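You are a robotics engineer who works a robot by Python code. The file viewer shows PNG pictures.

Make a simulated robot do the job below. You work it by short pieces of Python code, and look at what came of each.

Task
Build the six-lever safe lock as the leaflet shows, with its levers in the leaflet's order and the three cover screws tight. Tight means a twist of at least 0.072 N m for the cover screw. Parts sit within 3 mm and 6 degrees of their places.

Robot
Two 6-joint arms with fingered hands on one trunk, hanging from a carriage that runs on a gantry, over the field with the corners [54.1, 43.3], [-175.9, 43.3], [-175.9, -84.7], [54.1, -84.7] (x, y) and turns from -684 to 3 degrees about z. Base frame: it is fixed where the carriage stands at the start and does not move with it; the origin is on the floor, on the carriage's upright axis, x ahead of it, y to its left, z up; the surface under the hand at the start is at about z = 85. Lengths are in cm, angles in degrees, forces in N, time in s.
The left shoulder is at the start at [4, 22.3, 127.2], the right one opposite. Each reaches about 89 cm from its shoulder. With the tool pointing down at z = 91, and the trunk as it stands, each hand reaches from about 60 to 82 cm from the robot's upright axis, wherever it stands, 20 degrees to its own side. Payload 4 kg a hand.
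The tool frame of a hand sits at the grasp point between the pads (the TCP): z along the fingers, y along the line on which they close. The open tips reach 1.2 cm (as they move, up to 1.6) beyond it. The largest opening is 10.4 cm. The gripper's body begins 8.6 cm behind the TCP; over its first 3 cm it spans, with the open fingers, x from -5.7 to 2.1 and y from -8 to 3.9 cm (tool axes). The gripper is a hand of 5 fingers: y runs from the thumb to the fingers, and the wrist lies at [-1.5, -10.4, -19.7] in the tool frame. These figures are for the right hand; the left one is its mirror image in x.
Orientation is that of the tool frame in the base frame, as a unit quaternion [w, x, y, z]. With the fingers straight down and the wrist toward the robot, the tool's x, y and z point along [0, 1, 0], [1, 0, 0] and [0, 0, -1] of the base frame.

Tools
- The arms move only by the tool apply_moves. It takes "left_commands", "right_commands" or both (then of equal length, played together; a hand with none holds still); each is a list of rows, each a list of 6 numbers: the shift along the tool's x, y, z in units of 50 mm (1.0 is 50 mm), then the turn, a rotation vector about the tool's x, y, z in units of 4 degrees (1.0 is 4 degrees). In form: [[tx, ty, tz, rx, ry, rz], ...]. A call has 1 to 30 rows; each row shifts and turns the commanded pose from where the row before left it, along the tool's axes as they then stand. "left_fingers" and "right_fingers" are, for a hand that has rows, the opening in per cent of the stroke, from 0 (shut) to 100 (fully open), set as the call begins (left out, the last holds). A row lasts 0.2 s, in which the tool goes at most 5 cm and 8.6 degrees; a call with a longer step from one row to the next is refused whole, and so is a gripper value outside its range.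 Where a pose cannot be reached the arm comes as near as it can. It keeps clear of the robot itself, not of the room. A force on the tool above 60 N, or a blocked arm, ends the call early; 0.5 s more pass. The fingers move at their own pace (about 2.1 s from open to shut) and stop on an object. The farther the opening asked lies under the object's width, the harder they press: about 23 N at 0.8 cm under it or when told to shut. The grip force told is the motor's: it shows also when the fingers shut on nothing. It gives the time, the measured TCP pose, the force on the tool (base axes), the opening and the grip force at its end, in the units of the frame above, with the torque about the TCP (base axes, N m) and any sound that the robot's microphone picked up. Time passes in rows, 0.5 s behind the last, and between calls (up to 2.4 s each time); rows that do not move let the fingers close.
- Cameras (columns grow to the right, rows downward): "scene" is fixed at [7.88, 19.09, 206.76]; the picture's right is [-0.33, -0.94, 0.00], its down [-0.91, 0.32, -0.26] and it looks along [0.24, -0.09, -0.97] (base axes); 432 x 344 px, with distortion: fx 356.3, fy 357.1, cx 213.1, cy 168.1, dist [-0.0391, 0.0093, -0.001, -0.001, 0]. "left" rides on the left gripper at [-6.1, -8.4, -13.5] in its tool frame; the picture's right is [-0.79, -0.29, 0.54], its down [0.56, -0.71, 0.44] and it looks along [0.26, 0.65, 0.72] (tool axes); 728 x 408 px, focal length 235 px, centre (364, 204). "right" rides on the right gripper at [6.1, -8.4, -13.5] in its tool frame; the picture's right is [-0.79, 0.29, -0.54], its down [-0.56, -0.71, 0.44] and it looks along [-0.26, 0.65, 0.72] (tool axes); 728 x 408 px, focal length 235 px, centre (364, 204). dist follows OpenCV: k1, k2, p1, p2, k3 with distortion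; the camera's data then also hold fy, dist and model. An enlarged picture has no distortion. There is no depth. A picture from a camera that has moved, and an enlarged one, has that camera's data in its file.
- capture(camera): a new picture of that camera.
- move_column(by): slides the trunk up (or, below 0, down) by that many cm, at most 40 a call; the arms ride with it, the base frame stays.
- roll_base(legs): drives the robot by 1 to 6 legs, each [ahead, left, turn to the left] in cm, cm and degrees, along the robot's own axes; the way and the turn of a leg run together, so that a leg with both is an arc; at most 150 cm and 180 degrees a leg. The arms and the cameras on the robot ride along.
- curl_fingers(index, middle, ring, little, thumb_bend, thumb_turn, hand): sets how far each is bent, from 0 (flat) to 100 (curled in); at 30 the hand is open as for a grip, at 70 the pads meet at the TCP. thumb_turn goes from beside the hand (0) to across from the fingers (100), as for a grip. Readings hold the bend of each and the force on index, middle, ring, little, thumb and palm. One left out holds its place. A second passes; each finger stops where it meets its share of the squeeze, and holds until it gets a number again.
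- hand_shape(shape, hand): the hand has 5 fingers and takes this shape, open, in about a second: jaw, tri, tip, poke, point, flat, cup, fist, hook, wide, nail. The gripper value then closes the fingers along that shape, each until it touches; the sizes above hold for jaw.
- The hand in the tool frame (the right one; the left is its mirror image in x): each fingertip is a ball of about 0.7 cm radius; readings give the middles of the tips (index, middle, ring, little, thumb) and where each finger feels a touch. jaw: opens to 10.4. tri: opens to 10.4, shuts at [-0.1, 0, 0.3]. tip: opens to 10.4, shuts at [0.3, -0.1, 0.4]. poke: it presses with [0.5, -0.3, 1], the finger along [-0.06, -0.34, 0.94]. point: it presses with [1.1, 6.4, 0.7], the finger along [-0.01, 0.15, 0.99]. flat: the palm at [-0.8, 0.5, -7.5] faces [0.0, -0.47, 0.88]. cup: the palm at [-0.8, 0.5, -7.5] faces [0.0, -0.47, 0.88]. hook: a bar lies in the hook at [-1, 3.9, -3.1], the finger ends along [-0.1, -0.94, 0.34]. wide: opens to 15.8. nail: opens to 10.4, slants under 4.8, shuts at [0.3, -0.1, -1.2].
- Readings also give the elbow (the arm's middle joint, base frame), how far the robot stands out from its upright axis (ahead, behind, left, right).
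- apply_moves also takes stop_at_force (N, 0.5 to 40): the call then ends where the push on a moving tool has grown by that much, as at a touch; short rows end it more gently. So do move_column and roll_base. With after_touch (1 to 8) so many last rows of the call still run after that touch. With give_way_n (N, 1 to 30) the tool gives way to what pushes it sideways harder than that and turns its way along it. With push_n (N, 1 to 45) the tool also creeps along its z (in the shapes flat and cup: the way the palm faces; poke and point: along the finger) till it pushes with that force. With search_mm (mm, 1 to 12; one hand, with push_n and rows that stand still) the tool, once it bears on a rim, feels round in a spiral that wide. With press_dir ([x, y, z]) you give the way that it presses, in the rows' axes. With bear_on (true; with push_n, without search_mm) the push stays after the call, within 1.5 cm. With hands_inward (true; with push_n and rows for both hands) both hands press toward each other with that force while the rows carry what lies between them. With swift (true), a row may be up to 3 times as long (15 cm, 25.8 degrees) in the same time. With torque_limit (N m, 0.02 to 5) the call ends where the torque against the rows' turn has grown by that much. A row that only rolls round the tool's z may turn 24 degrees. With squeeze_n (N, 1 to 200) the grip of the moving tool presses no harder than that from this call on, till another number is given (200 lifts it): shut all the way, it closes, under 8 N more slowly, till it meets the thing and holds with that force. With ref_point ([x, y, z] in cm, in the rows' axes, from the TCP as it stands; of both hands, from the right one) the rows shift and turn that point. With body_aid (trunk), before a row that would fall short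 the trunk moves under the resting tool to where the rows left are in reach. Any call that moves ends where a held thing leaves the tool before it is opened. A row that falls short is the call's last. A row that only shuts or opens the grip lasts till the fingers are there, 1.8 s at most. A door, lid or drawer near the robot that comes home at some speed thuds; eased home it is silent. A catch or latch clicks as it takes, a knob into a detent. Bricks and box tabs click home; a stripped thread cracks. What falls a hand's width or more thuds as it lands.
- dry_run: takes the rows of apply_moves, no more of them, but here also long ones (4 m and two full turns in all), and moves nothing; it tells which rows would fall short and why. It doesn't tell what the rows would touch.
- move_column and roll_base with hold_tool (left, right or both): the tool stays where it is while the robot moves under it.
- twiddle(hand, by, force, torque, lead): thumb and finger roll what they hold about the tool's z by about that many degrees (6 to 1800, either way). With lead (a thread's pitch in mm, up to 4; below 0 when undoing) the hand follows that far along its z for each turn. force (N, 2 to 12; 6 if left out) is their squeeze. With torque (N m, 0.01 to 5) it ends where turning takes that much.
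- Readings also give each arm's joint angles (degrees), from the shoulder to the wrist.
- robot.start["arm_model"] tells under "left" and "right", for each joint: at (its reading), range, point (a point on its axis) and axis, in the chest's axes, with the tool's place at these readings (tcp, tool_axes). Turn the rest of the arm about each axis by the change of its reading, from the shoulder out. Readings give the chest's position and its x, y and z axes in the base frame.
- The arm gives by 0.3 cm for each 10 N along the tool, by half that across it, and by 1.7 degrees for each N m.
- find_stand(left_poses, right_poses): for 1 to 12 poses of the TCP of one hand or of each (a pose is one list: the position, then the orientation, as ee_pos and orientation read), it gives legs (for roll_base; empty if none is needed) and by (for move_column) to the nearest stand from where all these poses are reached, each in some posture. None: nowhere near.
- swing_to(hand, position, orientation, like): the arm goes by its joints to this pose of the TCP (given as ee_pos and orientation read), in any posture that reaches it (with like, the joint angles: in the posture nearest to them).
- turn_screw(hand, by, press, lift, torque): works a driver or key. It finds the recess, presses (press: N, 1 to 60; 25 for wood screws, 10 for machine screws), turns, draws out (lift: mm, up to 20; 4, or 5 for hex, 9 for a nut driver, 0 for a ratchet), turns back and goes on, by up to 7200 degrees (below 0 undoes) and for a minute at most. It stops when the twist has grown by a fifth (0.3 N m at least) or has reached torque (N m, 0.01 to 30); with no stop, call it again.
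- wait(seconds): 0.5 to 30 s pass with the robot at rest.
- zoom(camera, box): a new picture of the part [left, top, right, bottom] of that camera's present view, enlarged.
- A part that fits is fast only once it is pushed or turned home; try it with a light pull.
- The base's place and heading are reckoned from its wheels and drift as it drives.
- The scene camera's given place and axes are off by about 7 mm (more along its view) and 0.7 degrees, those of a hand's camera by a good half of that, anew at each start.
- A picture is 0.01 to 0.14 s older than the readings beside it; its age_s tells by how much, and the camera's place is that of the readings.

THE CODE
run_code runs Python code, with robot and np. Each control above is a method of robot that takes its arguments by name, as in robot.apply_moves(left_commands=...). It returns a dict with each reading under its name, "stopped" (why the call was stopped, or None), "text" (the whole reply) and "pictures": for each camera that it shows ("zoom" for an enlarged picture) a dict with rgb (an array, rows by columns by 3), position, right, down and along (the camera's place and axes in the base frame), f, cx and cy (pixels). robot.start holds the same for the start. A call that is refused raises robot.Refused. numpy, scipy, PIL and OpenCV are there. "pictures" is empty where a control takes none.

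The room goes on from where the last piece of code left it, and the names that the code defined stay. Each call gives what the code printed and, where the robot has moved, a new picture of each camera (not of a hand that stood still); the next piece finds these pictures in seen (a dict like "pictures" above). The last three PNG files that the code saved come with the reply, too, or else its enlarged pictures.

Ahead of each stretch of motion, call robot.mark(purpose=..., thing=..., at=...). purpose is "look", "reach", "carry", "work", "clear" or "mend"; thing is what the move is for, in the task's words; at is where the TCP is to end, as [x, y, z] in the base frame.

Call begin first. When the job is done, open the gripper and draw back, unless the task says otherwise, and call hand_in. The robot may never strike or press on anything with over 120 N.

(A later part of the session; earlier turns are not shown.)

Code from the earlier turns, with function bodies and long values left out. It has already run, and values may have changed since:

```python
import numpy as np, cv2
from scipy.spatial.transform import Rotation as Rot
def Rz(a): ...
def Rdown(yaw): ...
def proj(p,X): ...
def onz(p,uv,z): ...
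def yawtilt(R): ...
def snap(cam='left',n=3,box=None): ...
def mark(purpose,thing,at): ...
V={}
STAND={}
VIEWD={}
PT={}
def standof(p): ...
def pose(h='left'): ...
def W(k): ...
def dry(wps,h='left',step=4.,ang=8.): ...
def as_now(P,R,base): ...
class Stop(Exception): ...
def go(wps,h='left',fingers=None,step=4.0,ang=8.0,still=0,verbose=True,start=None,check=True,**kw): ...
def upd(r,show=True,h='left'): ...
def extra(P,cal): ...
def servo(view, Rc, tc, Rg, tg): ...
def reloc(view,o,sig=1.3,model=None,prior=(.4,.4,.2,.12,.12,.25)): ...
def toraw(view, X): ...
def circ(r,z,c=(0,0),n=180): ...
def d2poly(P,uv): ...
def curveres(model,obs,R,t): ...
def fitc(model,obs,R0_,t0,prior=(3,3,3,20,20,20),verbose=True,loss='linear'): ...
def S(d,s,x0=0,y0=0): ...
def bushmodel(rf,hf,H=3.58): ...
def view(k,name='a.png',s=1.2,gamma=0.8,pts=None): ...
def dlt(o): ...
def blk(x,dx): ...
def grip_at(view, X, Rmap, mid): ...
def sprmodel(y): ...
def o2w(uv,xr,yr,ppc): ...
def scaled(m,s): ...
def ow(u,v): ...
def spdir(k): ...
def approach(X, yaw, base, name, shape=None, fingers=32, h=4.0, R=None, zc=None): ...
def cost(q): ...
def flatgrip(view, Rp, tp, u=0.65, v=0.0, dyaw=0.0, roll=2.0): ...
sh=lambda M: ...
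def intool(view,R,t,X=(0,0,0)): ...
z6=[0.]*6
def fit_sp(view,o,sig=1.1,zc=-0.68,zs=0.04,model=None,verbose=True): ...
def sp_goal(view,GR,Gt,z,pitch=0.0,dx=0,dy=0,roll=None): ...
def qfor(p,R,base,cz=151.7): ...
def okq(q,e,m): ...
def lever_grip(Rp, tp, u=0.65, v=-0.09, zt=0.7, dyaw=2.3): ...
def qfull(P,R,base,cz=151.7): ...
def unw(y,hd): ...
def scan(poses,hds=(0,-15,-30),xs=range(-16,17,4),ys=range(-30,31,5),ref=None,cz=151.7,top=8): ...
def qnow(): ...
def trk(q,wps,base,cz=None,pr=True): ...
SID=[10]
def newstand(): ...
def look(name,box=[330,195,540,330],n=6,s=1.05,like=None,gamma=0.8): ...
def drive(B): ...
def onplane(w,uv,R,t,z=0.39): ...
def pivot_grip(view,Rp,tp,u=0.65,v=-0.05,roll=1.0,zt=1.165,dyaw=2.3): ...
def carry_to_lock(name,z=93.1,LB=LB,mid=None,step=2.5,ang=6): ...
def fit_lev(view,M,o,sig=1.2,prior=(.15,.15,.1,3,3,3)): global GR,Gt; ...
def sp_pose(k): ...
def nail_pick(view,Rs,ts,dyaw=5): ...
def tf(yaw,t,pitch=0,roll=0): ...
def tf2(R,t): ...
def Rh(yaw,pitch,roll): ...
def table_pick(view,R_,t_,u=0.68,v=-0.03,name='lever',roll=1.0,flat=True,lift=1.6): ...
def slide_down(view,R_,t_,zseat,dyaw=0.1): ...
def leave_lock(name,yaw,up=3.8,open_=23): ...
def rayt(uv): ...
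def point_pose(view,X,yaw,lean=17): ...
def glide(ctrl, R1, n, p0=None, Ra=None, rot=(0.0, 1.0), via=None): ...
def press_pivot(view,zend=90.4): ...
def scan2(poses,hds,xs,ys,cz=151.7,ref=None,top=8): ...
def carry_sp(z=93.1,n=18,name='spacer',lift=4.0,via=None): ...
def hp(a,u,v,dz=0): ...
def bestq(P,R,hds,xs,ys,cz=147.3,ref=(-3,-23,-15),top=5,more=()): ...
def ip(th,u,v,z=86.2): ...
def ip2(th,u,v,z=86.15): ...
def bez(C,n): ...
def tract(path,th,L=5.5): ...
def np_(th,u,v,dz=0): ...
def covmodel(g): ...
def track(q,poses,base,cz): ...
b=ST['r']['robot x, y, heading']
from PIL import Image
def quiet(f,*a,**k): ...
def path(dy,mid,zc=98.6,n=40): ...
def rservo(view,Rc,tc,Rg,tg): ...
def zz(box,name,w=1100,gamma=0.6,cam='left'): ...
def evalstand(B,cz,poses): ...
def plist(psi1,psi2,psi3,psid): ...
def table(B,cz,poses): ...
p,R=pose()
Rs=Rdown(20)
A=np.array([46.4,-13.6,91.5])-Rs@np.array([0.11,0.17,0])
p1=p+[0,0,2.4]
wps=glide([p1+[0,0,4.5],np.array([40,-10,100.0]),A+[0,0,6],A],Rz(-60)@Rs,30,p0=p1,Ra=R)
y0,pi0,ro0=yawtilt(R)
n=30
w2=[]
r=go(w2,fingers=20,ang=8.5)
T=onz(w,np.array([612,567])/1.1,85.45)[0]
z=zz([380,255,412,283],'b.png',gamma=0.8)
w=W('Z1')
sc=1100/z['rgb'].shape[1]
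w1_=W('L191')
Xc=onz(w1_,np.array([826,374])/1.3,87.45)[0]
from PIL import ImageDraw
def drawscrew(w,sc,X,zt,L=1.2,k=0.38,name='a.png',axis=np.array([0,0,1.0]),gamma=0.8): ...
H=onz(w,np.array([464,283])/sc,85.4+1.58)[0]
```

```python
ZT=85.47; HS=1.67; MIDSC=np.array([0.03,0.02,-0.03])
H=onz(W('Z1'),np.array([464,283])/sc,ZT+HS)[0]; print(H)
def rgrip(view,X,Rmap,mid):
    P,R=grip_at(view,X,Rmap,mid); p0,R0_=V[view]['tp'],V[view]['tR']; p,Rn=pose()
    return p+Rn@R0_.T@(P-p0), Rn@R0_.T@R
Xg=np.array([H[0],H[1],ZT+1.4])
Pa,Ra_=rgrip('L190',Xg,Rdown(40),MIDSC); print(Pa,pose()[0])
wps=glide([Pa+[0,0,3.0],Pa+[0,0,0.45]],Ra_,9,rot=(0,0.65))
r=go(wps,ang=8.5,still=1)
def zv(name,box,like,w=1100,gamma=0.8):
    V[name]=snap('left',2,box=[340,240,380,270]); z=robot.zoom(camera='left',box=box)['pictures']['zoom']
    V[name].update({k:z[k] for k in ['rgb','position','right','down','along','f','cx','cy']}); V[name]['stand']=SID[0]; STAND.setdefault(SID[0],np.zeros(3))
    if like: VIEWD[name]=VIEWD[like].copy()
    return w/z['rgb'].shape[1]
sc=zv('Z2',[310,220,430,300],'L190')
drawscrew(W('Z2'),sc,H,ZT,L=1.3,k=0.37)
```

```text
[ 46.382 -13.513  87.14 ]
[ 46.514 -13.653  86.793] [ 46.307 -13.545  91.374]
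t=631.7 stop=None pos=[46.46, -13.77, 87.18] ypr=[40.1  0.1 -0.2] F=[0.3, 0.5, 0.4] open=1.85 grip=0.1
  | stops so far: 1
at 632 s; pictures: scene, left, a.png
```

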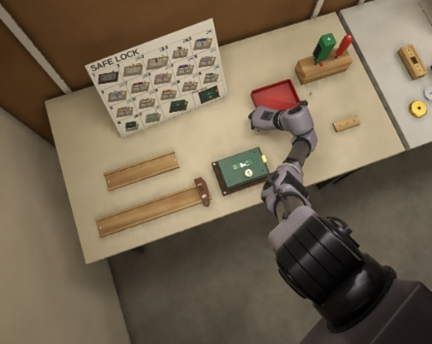

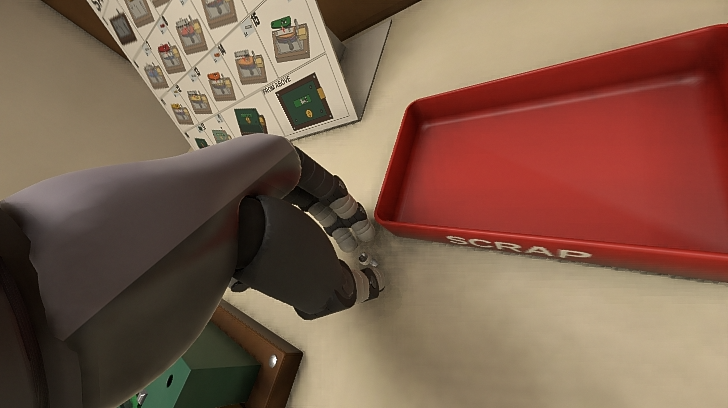

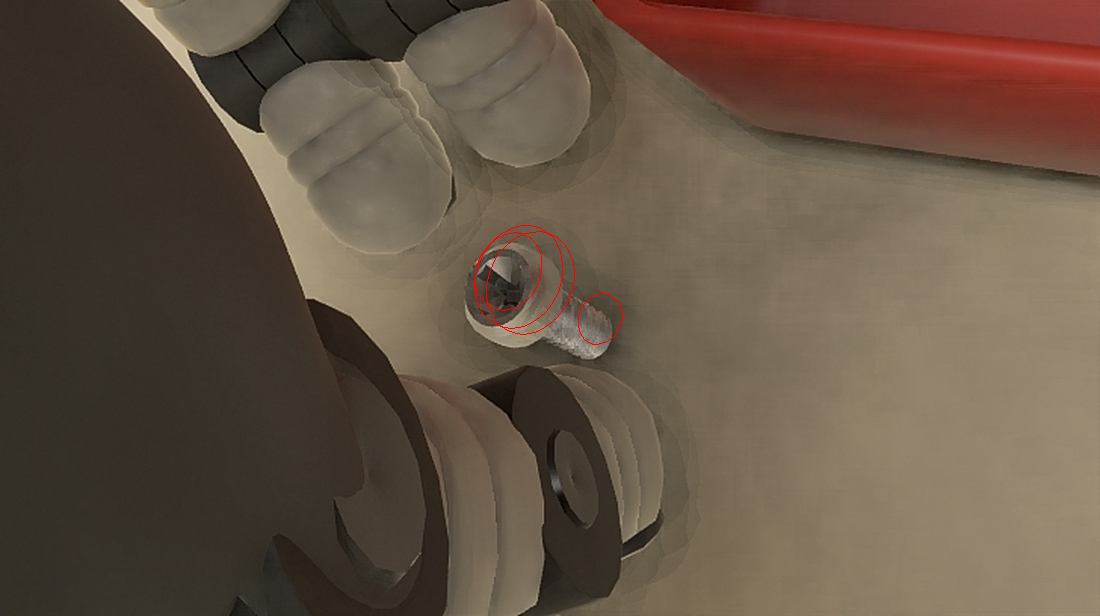

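```python
w=W('Z2'); H2=onz(w,np.array([498,287])/sc,ZT+HS)[0]; print(H2,H, w['tp'])
Xg=np.array([H2[0],H2[1],ZT+1.4]); print(w['tR'].T@(Xg-w['tp']))
print(r['left_fingertips'])
OFFT=np.array([0.1,0.1,0.38])
print(proj(w,[w['tp']+w['tR']@(np.array(t)-OFFT) for t in r['left_fingertips']])*sc)
Pa,Ra_=rgrip('Z2',Xg,Rdown(40),MIDSC); print(Pa-pose()[0])
```

```text
[ 46.223 -13.451  87.14 ] [ 46.382 -13.513  87.14 ] [ 46.278 -13.548  87.311]
[0.109 0.02  0.441]
[[-0.68, 1.75, 0.35], [1.02, 1.71, 0.36], [2.65, -0.7, -5.43], [4.21, -1.02, -6.17], [-0.04, -1.84, 0.25]]
[[ 511.971   88.106]
 [ 375.045  183.035]
 [-227.681  326.836]
 [-481.433  455.241]
 [ 569.249  464.822]]
[-0.051  0.06  -0.471]
at 632 s; pictures: none, as the robot has not moved
```

```python
r=go([(Pa,Ra_,0.25)])
r=go([(pose()[0],pose()[1])],fingers=0,squeeze_n=5,still=8)
print(r['left_fingertips'],r['left_finger forces'], r.get('left_touch'))
sc=zv('Z3',[325,230,415,290],'L190')
drawscrew(W('Z3'),sc,H2,ZT,L=1.3,k=0.37)
```

```text
t=632.6 stop=None pos=[46.38, -13.64, 86.7] ypr=[39.9  0.2 -0.2] F=[0.2, -0.2, -0.9] open=1.85 grip=0.1
  | stops so far: 1
t=635.3 stop=None pos=[46.39, -13.66, 86.71] ypr=[39.9  0.2 -0.2] F=[-0.03, -0.21, 0.01] open=0.01 grip=4.4
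  | left_touch: [-, [0.51, 0.37, 0.13], -, -, [0.0, 0.02, 0.13]]
  | stops so far: 1
[[-0.48, 0.07, 0.27], [0.96, 0.46, 0.44], [2.69, -0.54, -6.21], [4.27, -0.78, -6.94], [-0.01, -0.45, 0.14]] [0.0, 2.6, 0.1, 0.0, 3.9, 0.0] [None, [0.51, 0.37, 0.13], None, None, [0.0, 0.02, 0.13]]
at 635 s; pictures: scene, left, a.png
```

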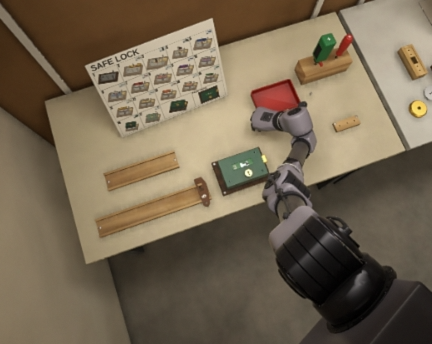

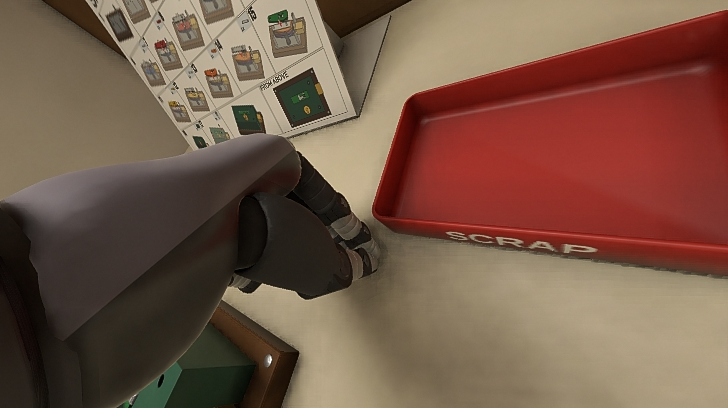

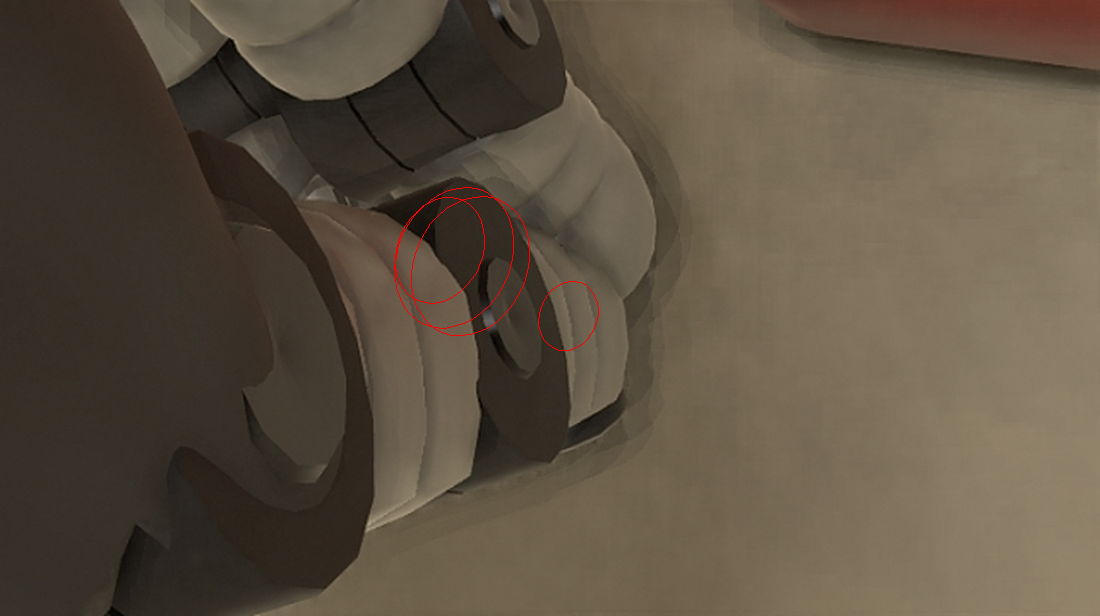

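```python
z=zz([330,232,378,262],'a.png',gamma=0.6)
z2=zz([255,110,295,142],'b.png',cam='scene',gamma=0.7)
w=W('Z3'); 
for zz_ in (0,-0.5,-1,-1.5,-2): 
    o=w['position']; d=w['along']+((320/sc-w['cx'])*w['right']+(195/sc-w['cy'])*w['down'])/w['f']
    ot=w['tR'].T@(o-w['tp']); dt=w['tR'].T@d; print(zz_,np.round(ot+dt*(zz_-ot[2])/dt[2]+OFFT,2))
print(r['left_bend'])
```

```text
0 [1.13 1.31 0.38]
-0.5 [ 0.85  0.97 -0.12]
-1 [ 0.58  0.62 -0.62]
-1.5 [ 0.31  0.28 -1.12]
-2 [ 0.03 -0.07 -1.62]
[71.0, 71.0, 100.0, 100.0, 70.0, 100.0]
at 635 s; pictures: a.png, b.png
```

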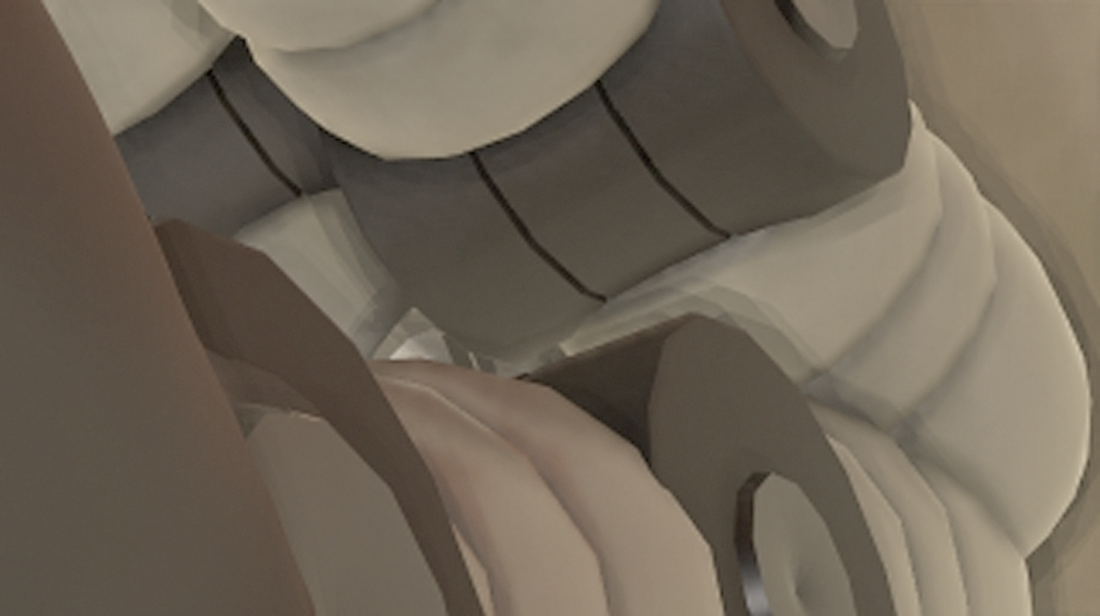

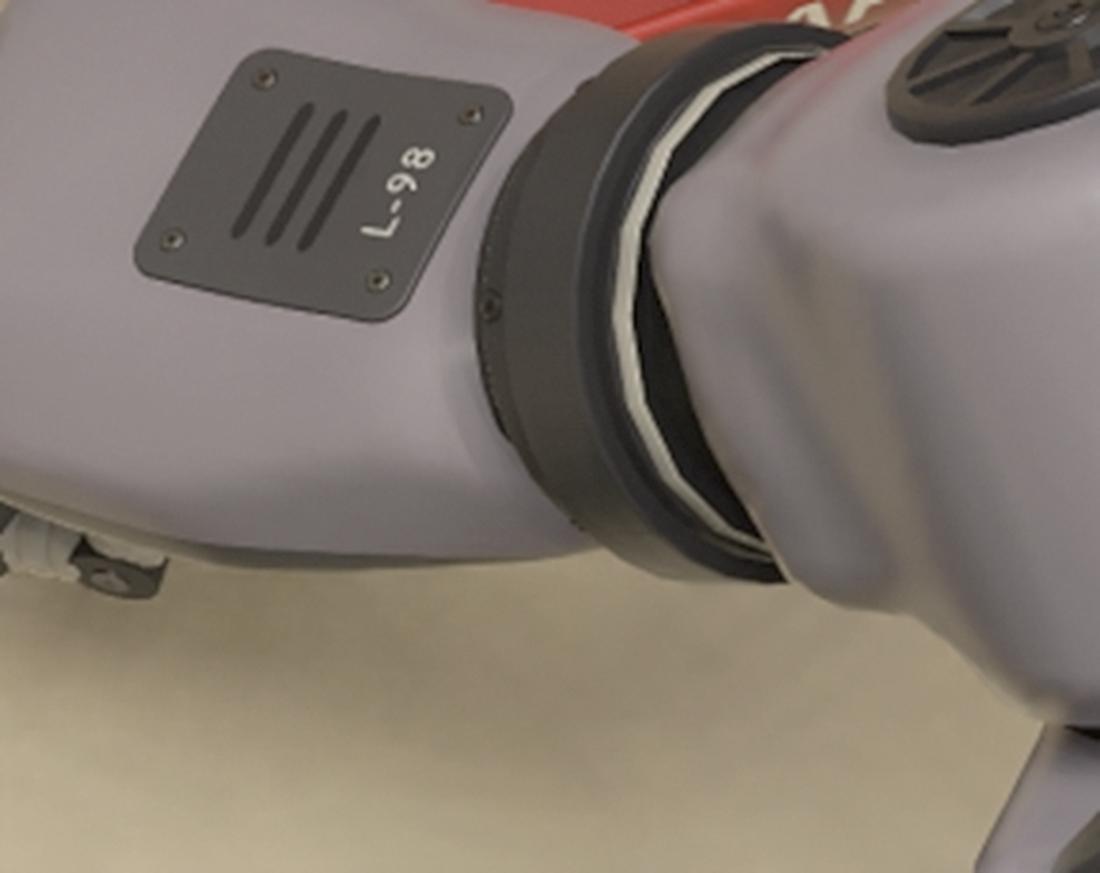

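```python
ks=[k for k in V if k.startswith('L') and k[1:].isdigit() and 60<=int(k[1:])<=150]
th=[]
for k in ks:
    v=V[k]; Pt=v['tp']+v['tR']@np.array([-0.08,-0.15,-0.72]); uv=proj(v,[Pt])[0]; f=v['f']/235
    x0,y0=int(uv[0]-45*f),int(uv[1]-45*f); h_,w_=v['rgb'].shape[:2]
    if uv[0]<0 or uv[1]<0 or uv[0]>w_ or uv[1]>h_: continue
    im=Image.fromarray(v['rgb']).crop((x0,y0,x0+int(90*f),y0+int(90*f))).resize((150,150)); ImageDraw.Draw(im).text((2,2),k,fill=(255,255,0)); th.append(im)
n=len(th); print(n); cols=10; M=Image.new('RGB',(150*cols,150*((n+cols-1)//cols)))
for i,im in enumerate(th): M.paste(im,(150*(i%cols),150*(i//cols)))
M.save('a.png')
```

```text
87
at 635 s; pictures: a.png
```

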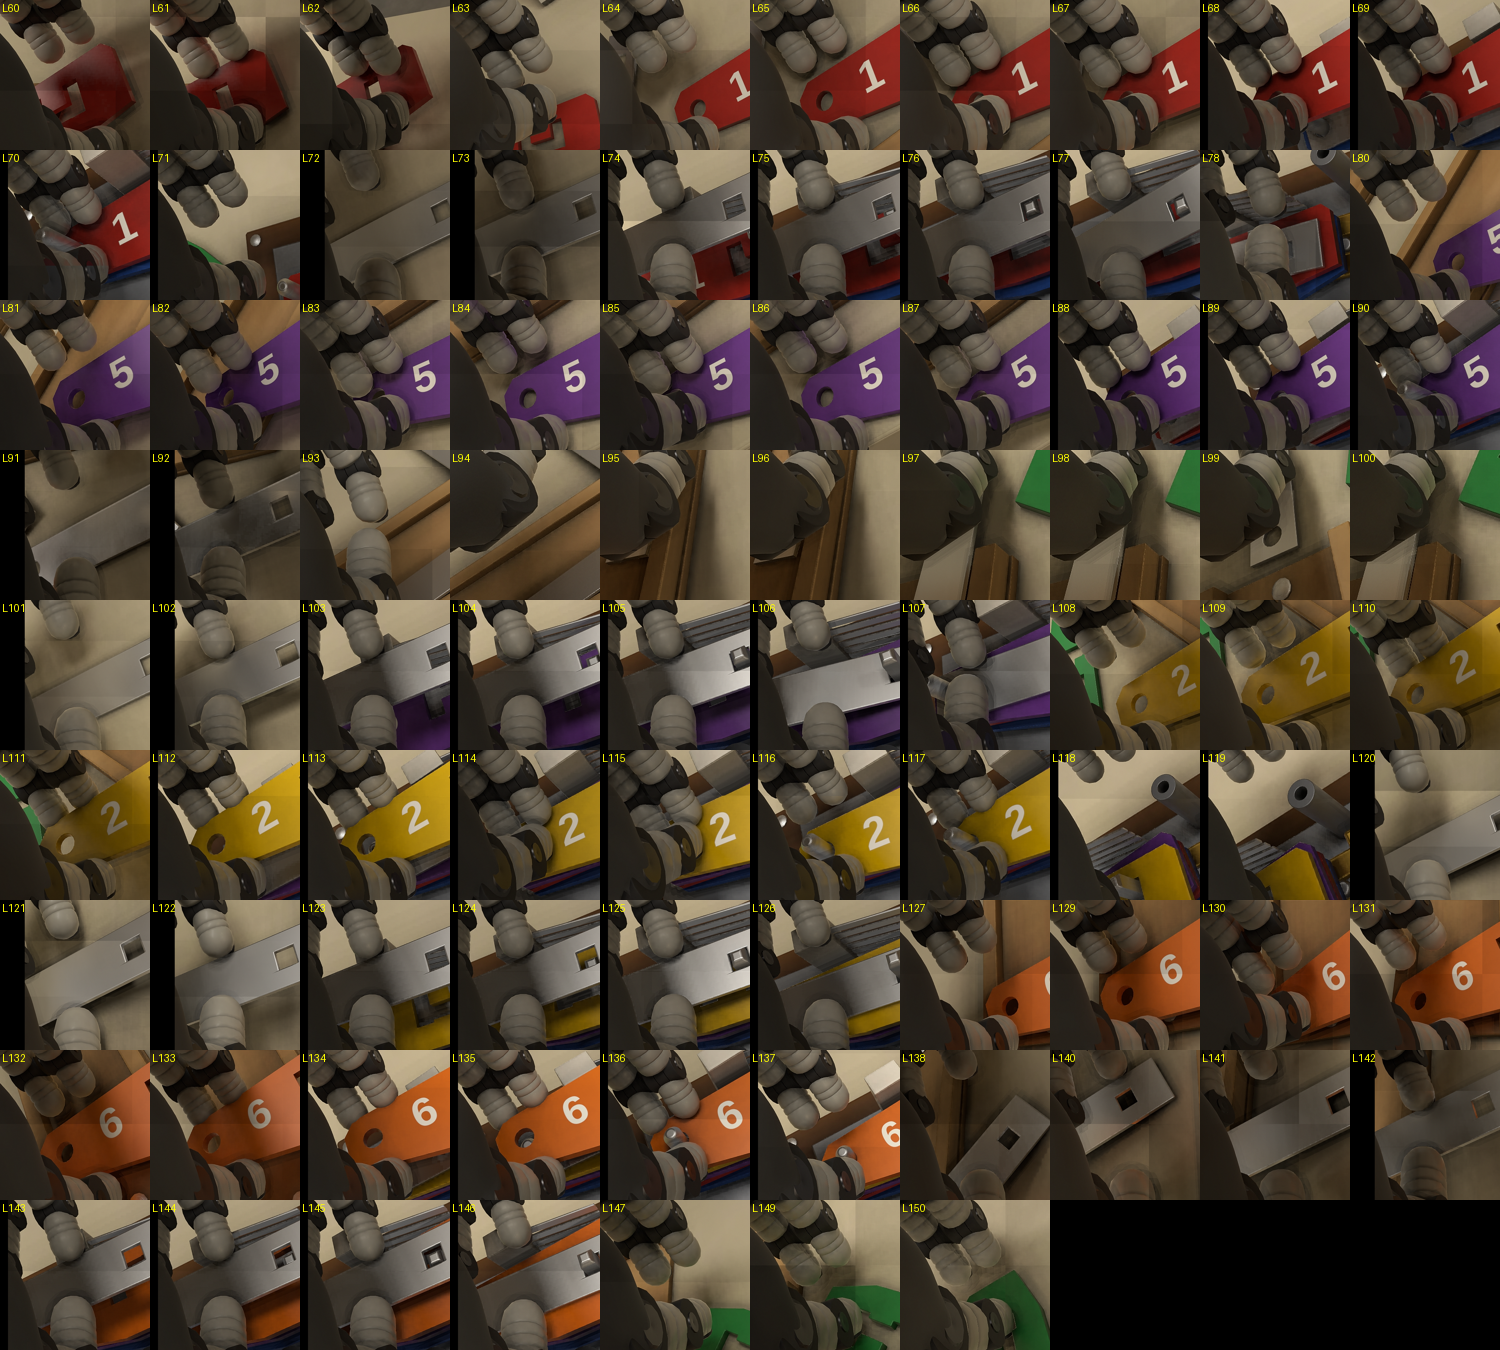

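```python
ims=[]
for k in ('L93','L107','L78','L124'):
    v=V[k]; sc_=3.0*941/v['f']
    X=v['tp']+v['tR']@np.array([-0.08,-0.15,-0.72+1.1])
    drawscrew(v,sc_,X,X[2],L=1.3,k=0.37,name='t.png',axis=-v['tR'][:,2],gamma=0.7)
    uv=proj(v,[v['tp']+v['tR']@np.array([-0.08,-0.15,-0.72])])[0]*sc_
    ims.append(Image.open('t.png').crop((int(uv[0]-350),int(uv[1]-350),int(uv[0]+350),int(uv[1]+350))))
M=Image.new('RGB',(1400,1400))
for i,im in enumerate(ims): M.paste(im,(700*(i%2),700*(i//2)))
M.save('a.png')
```

```text
at 635 s; pictures: a.png
```

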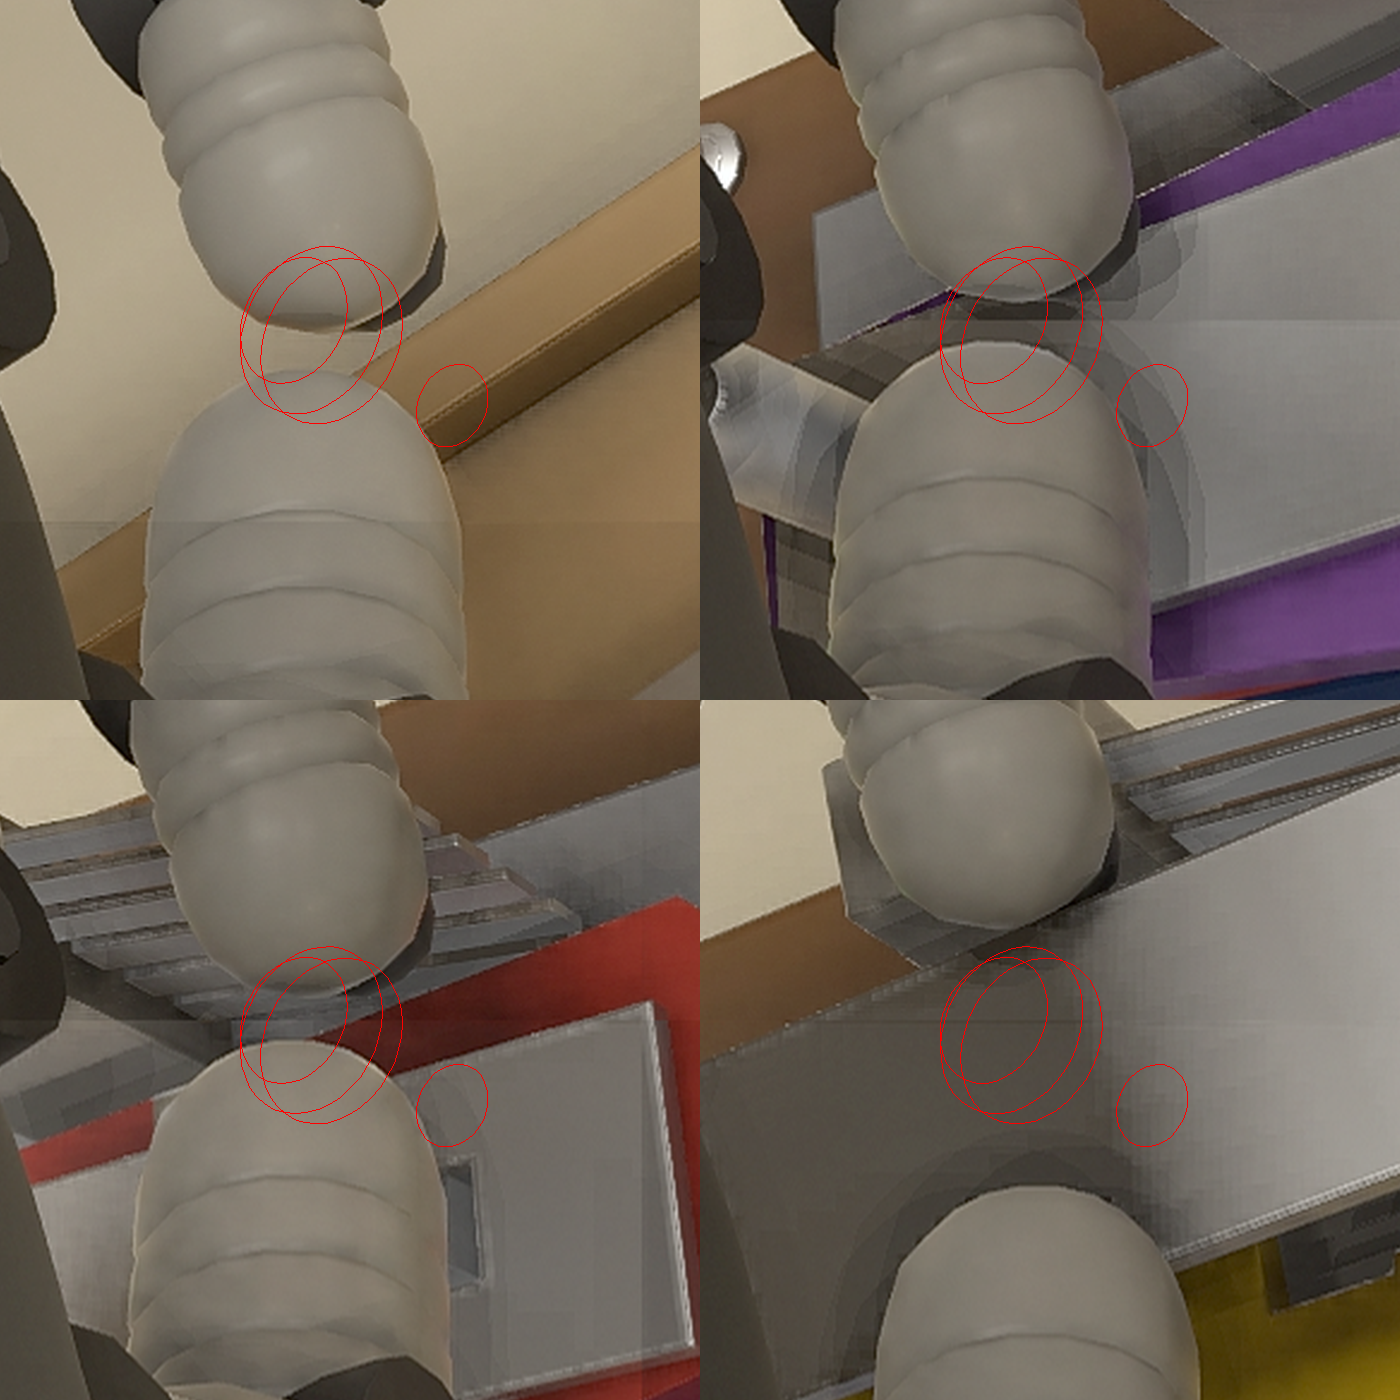

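```python
p,R=pose()
mark('mend','cover screw',p-[0,0,0.3])
r=go([(p-[0,0,0.3],R,0.1)],stop_at_force=2.5)
r=upd(robot.curl_fingers(index=68,middle=68,thumb_bend=68,hand='left'))
print(r['left_fingertips'],r['left_finger forces'], r.get('left_touch'),r['left_bend'])
sc=zv('Z4',[325,230,415,290],'L190')
drawscrew(W('Z4'),sc,H2,ZT,L=1.3,k=0.37,gamma=0.65)
```

```text
t=636.2 stop=None pos=[46.36, -13.71, 86.47] ypr=[39.9  0.2 -0.2] F=[-0.3, -0.1, 0.5] open=0.01 grip=5.2
  | left_touch: [-, [0.51, 0.42, 0.17], -, -, -]
  | stops so far: 1
t=637.4 stop=None pos=[46.35, -13.71, 86.47] ypr=[39.9  0.2 -0.2] F=[0.18, 0.06, -0.01] open=0.15 grip=0.4
  | left_touch: [[-0.07, 0.73, 0.28], [0.41, 0.55, 0.33], -, -, -]
  | stops so far: 1
[[-0.58, 0.5, 0.27], [0.98, 0.7, 0.44], [2.69, -0.46, -6.46], [4.27, -0.78, -6.94], [0.13, -1.03, 0.34]] [0.8, 0.7, 0.0, 0.0, 0.0, 0.0] [[-0.07, 0.73, 0.28], [0.41, 0.55, 0.33], None, None, None] [71.0, 70.0, 100.0, 100.0, 69.0, 100.0]
at 637 s; pictures: scene, a.png
```

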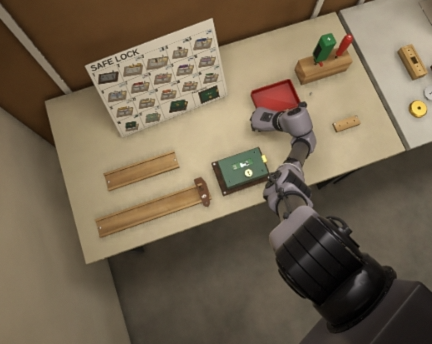

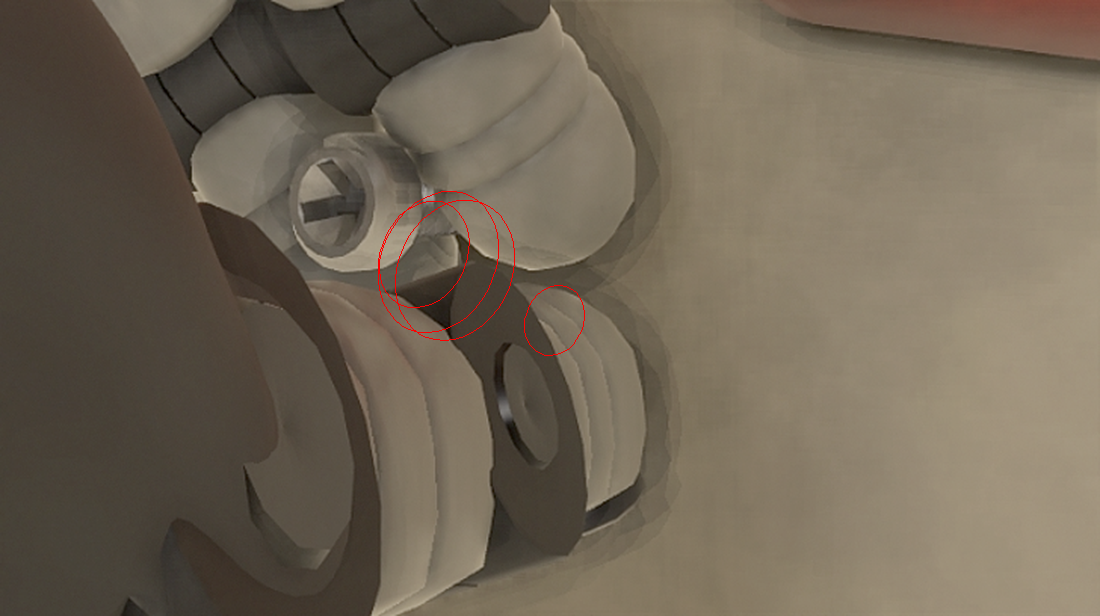

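```python
w=W('Z4')
def los(w,uv,sc):
    o=w['position']; d=w['along']+((uv[0]/sc-w['cx'])*w['right']+(uv[1]/sc-w['cy'])*w['down'])/w['f']
    ot=w['tR'].T@(o-w['tp']); dt=w['tR'].T@d; return ot,dt/dt[2]
ot,dt=los(w,(331,206),sc); C=np.array([0.17,0.64,0.3])
print('contact px',proj(w,[w['tp']+w['tR']@(C-OFFT)])*sc)
for zz_ in (-0.6,-0.9,-1.2,-1.5):
    X=ot+dt*(zz_-ot[2])+OFFT; a=C-X; L=np.linalg.norm(a); print(np.round(X,2),np.round(a/L,2),round(L,2),'tip',np.round(X+a/L*1.67,2))
print('table raw z', w['tp'][2]-ZT+0.38)
```

```text
contact px [[444.074 202.721]]
[ 0.74  0.77 -0.22] [-0.73 -0.17  0.66] 0.78 tip [-0.48  0.49  0.89]
[ 0.58  0.57 -0.52] [-0.45  0.08  0.89] 0.92 tip [-0.16  0.7   0.97]
[ 0.42  0.36 -0.82] [-0.21  0.23  0.95] 1.18 tip [0.07 0.75 0.77]
[ 0.25  0.16 -1.12] [-0.06  0.32  0.95] 1.5 tip [0.16 0.69 0.46]
table raw z 1.5040077300522698
at 637 s; pictures: none, as the robot has not moved
```

```python
sc=zv('Z5',[335,232,395,272],'L190')
drawscrew(W('Z5'),sc,H2,ZT,L=1.3,k=0.37,gamma=0.65)
d=robot.dry_run(left_commands=[z6]); print(d['text'])
p,R=pose(); 
for t in d['left fingertips at the last pose, as now bent (base frame)']: print(np.round(R.T@(np.array(t)-p),2))
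```

```text
every row is in reach
left fingertips at the last pose, as now bent (base frame): [[47.6, -13.4, 86.1], [46.3, -12.5, 86.1], [44.3, -11.9, 92.9], [43.0, -10.9, 93.4], [45.5, -14.2, 86.2]]
[-0.57  1.05  0.45]
[0.95 0.63 0.45]
[ 2.68 -0.51 -6.36]
[ 4.28 -0.87 -6.86]
[ 0.16 -1.08  0.35]
at 641 s; pictures: scene, left, a.png
```

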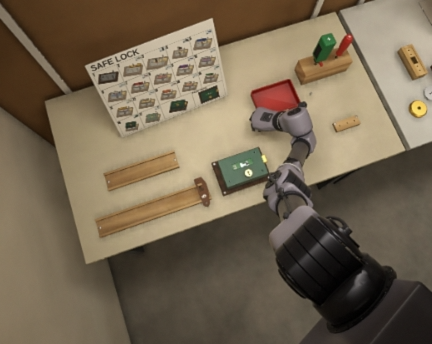

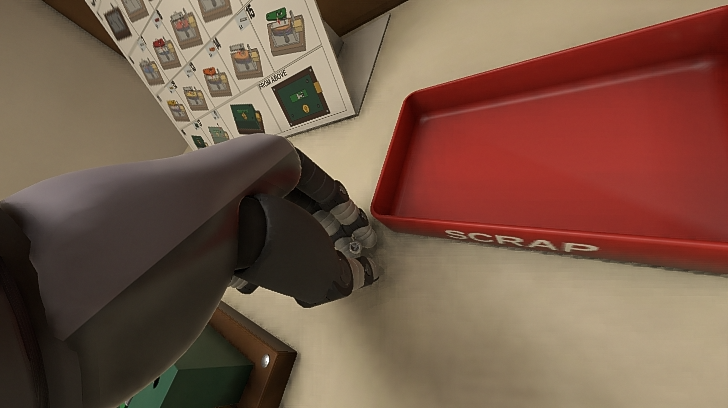

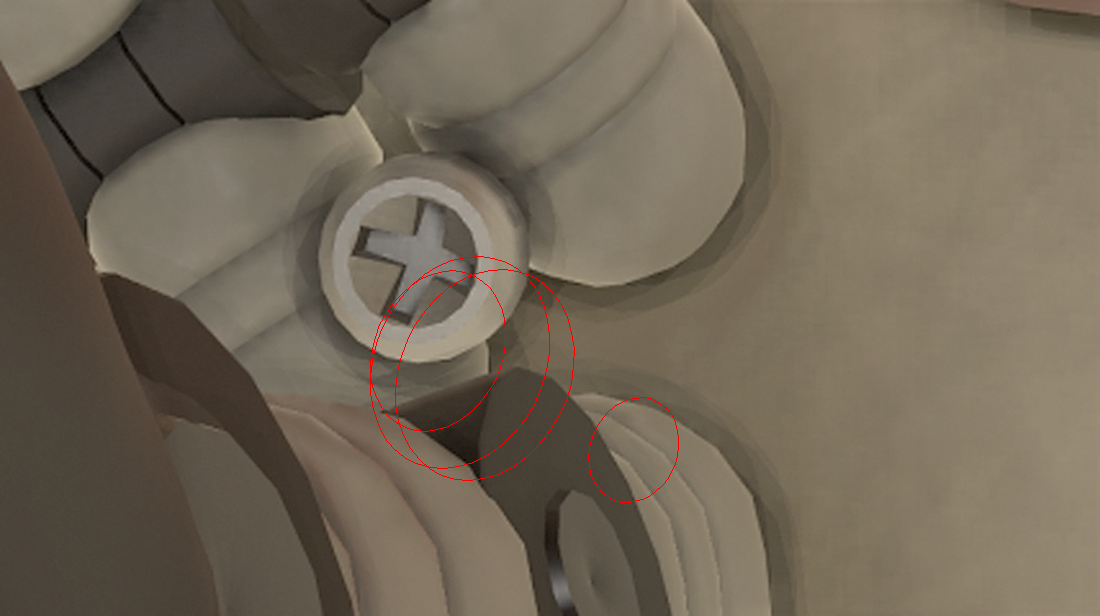

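```python
from scipy.optimize import minimize
def dcyl(p,r_,z0,z1):
    rho=np.hypot(p[:,0],p[:,1]); dr=rho-r_; dz=np.maximum(z0-p[:,2],p[:,2]-z1)
    return np.where((dr<0)&(dz<0),np.maximum(dr,dz),np.hypot(np.maximum(dr,0),np.maximum(dz,0)))
def spheres(tips,sl=35):
    # z up here
    out=[]
    for i,t in enumerate(tips):
        sg=-1 if i==2 else 1
        for s in (0,0.3,0.6,0.9,1.2): out.append([t[0],t[1]+sg*s*np.sin(np.radians(sl)),-t[2]+s*np.cos(np.radians(sl))])
    return np.array(out)
def clear(C,com,Rm,rb=0.68):
    p=(C-com)@Rm+[0,0,1.06]
    return np.r_[dcyl(p,0.475,1.3,1.65),dcyl(p,0.25,0,1.3)]-rb
def land(tips,tx,ty,x0=None):
    C=spheres(tips); a=np.array([np.tan(np.radians(tx)),np.tan(np.radians(ty)),1.0]); a/=np.linalg.norm(a)
    v=np.cross([0,0,1],a); Rm=Rot.from_rotvec(v/(np.linalg.norm(v)+1e-12)*np.arccos(a[2])).as_matrix()
    c0=np.r_[np.mean(np.array(tips)[:,:2],0),0.3]
    o=minimize(lambda c:c[2],c0,constraints={'type':'ineq','fun':lambda c:clear(C,c,Rm)},method='SLSQP',bounds=[(-1.5,1.5),(-1.5,2),(-1.5,2)])
    return o.x if clear(C,o.x,Rm).min()>-0.005 else np.full(3,np.nan)
for tips in ([[-0.6,1.35,0.42],[0.95,0.15,0.42],[0.05,-0.55,0.3]],[[-0.55,0.1,0.35],[1.0,1.3,0.42],[0.05,-0.6,0.3]],[[-0.62,0.95,0.4],[0.97,0.95,0.4],[0.1,-0.85,0.3]],[[-0.6,1.3,0.42],[0.95,0.55,0.42],[0.1,-0.7,0.3]]):
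    print(tips)
    for ty in (-35,-25,-15,-8,0,8,15,25):
        print('%4d'%ty,' '.join('%6.2f'%land(tips,tx,ty)[2] for tx in (-25,-15,-8,0,8,15,25)))
```

```text
[[-0.6, 1.35, 0.42], [0.95, 0.15, 0.42], [0.05, -0.55, 0.3]]
 -35    nan  -1.50    nan    nan    nan    nan   0.66
 -25  -0.06   0.14   0.37   0.51   0.55   0.58   0.62
 -15  -0.13  -0.07   0.03   0.20   0.33   0.44   0.49
  -8  -1.50  -0.17  -0.14  -1.50   0.03  -1.50  -1.50
   0  -1.50  -1.50  -1.50  -1.50  -1.50  -1.50  -1.50
   8  -1.50  -0.13  -0.16  -1.50  -1.50  -1.50  -1.50
  15  -1.50   0.14  -1.50  -1.50  -1.50  -0.16  -0.12
  25    nan    nan   0.55  -1.50  -1.50  -1.50  -1.50
[[-0.55, 0.1, 0.35], [1.0, 1.3, 0.42], [0.05, -0.6, 0.3]]
 -35    nan    nan    nan    nan   0.56    nan  -0.01
 -25   0.63   0.59   0.53   0.40   0.18  -0.01  -0.27
 -15  -1.50  -1.50  -1.50  -1.50  -1.50  -1.50  -1.50
  -8  -1.50  -1.50  -1.50  -1.50  -1.50  -1.50  -1.50
   0  -1.50  -1.50  -1.50  -1.50  -1.50  -1.50  -1.50
   8  -1.50  -1.50  -1.50  -1.50  -1.50  -1.50  -1.50
  15  -1.50  -1.50  -1.50  -1.50  -1.50  -0.05  -1.50
  25  -1.50  -1.50  -1.50  -1.50   0.47  -1.50    nan
[[-0.62, 0.95, 0.4], [0.97, 0.95, 0.4], [0.1, -0.85, 0.3]]
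 -35   0.43   0.55  -1.50    nan    nan   0.51   0.35
 -25   0.16   0.26    nan   0.17   0.14   0.11   0.03
 -15  -0.06  -0.14  -0.25  -0.33  -0.26  -0.17  -1.50
  -8  -0.08  -0.19  -0.30  -0.31  -0.29  -0.20  -0.11
   0  -0.15  -0.29  -0.29  -0.29  -0.29  -0.28  -0.18
   8  -0.29  -0.29  -0.29  -0.29  -0.29  -0.29  -0.29
  15  -0.27  -0.29  -0.30  -0.30  -0.30  -0.30  -0.28
  25  -0.20  -0.05   0.07   0.14   0.13   0.08  -0.03
[[-0.6, 1.3, 0.42], [0.95, 0.55, 0.42], [0.1, -0.7, 0.3]]
 -35    nan  -1.50    nan   0.59   0.57   0.54   0.48
 -25  -1.50   0.07   0.15   0.35   0.38   0.37   0.34
 -15  -1.50  -0.28  -0.31  -0.14   0.02   0.10   0.24
  -8  -1.50  -1.50  -1.50  -0.30  -0.23  -0.10   0.01
   0  -1.50  -1.50  -1.50  -1.50  -0.28  -0.29  -0.27
   8  -1.50  -1.50  -1.50  -1.50  -0.27  -0.26  -0.24
  15  -1.50  -0.27  -0.29  -0.29  -0.28  -0.26  -0.22
  25  -1.50   0.46   0.34   0.23  -0.00  -1.50  -0.23
at 641 s; pictures: none, as the robot has not moved
```

```python
r=upd(robot.wait(seconds=0.5))
print(r['left_fingertips'],r['left_finger forces'], r.get('left_touch'),r['left_bend'])
sc=zv('Z6',[335,232,395,272],'L190')
drawscrew(W('Z6'),sc,H2,ZT,L=1.3,k=0.37,gamma=0.65)
```

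```text
t=643.2 stop=None pos=[46.35, -13.71, 86.47] ypr=[39.9  0.2 -0.2] F=[0.24, 0.26, 0.31] open=0.57 grip=0.4
  | left_touch: [[-0.02, 0.98, 0.32], [0.37, 0.79, 0.3], -, -, -]
  | stops so far: 1
[[-0.63, 0.92, 0.42], [1.03, 0.56, 0.37], [2.69, -0.46, -6.46], [4.27, -0.78, -6.94], [0.13, -1.03, 0.34]] [0.4, 0.4, 0.0, 0.0, 0.0, 0.0] [[-0.02, 0.98, 0.32], [0.37, 0.79, 0.3], None, None, None] [68.0, 70.0, 100.0, 100.0, 69.0, 100.0]
at 643 s; pictures: scene, a.png
```

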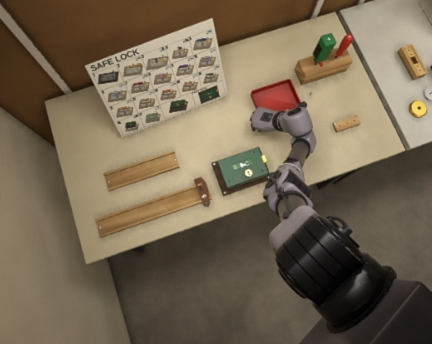

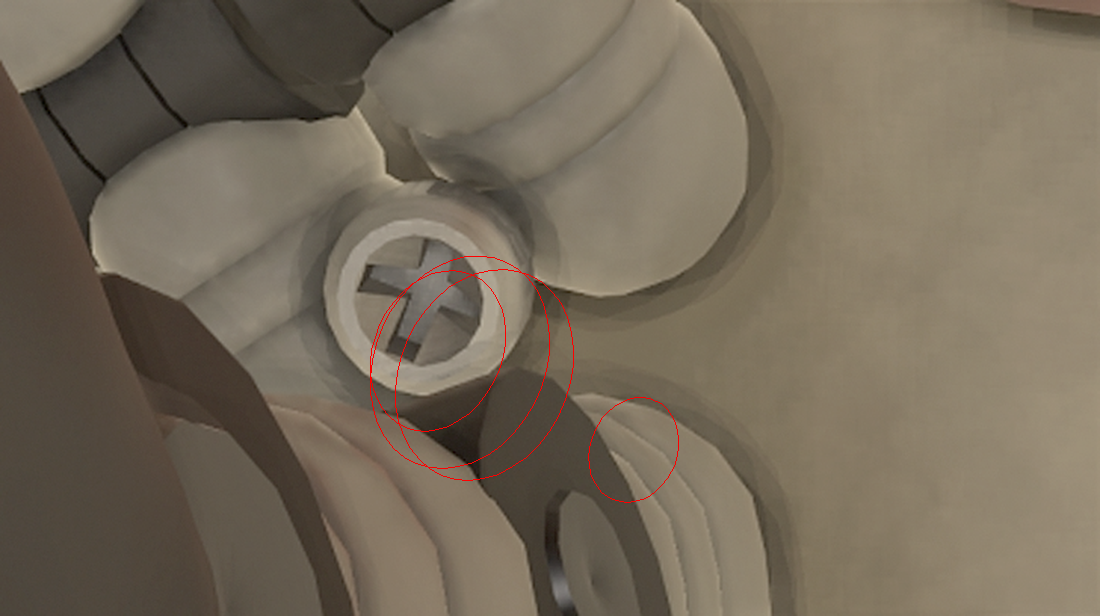

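```python
r=upd(robot.curl_fingers(thumb_bend=71.5,hand='left'))
print(r['left_fingertips'],r['left_finger forces'], r.get('left_touch'),r['left_bend'])
sc=zv('Z7',[335,232,395,272],'L190')
drawscrew(W('Z7'),sc,H2,ZT,L=1.3,k=0.37,gamma=0.65)
```

```text
t=646.4 stop=None pos=[46.35, -13.71, 86.47] ypr=[39.9  0.2 -0.2] F=[-0.1, 0.05, 0.24] open=0.35 grip=0.1
  | stops so far: 1
[[-0.65, 1.12, 0.41], [1.06, 0.71, 0.36], [2.69, -0.46, -6.46], [4.27, -0.78, -6.94], [0.07, -0.59, 0.17]] [0.3, 0.1, 0.0, 0.0, 0.1, 0.0] None [66.0, 70.0, 100.0, 100.0, 71.0, 100.0]
at 647 s; pictures: scene, a.png
```

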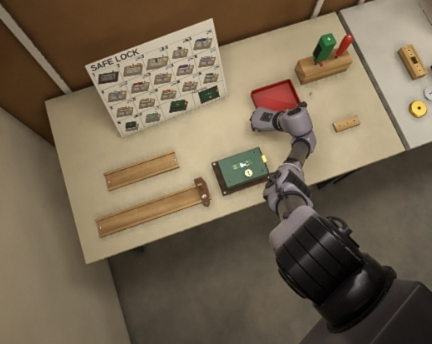

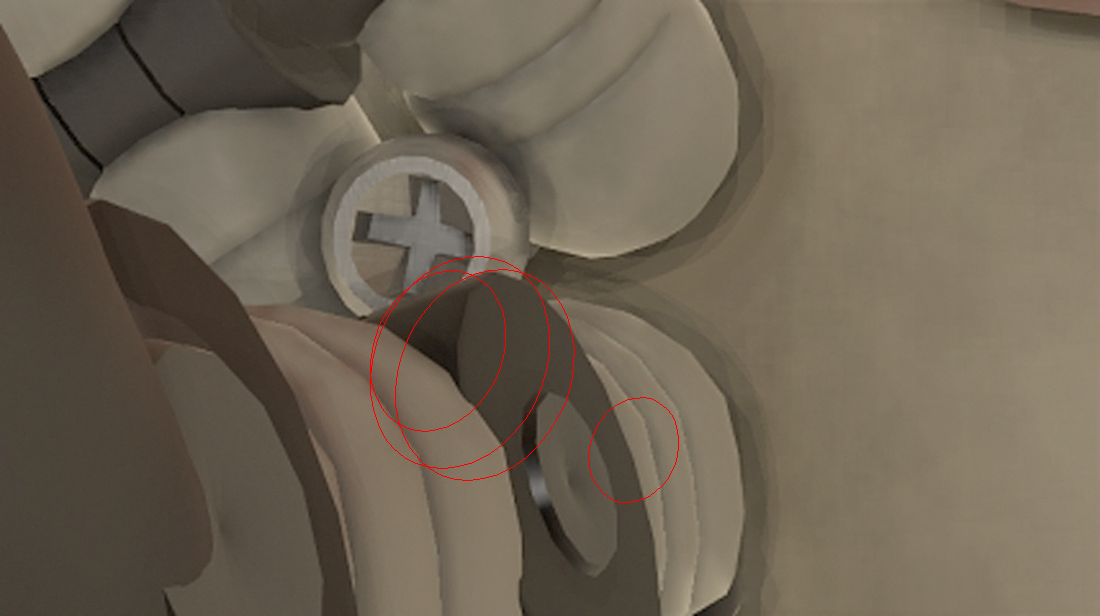

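```python
sc=zv('Z8',[343,236,369,258],'L190',w=1400)
w=W('Z8'); print(w['rgb'].shape,w['f'])
im=Image.fromarray(((w['rgb']/255.)**0.7*255).astype(np.uint8)).resize((1400,int(1400*w['rgb'].shape[0]/w['rgb'].shape[1])),Image.LANCZOS); im.save('a.png')
```

```text
(408, 728, 3) 3764.1
at 647 s; pictures: a.png
```

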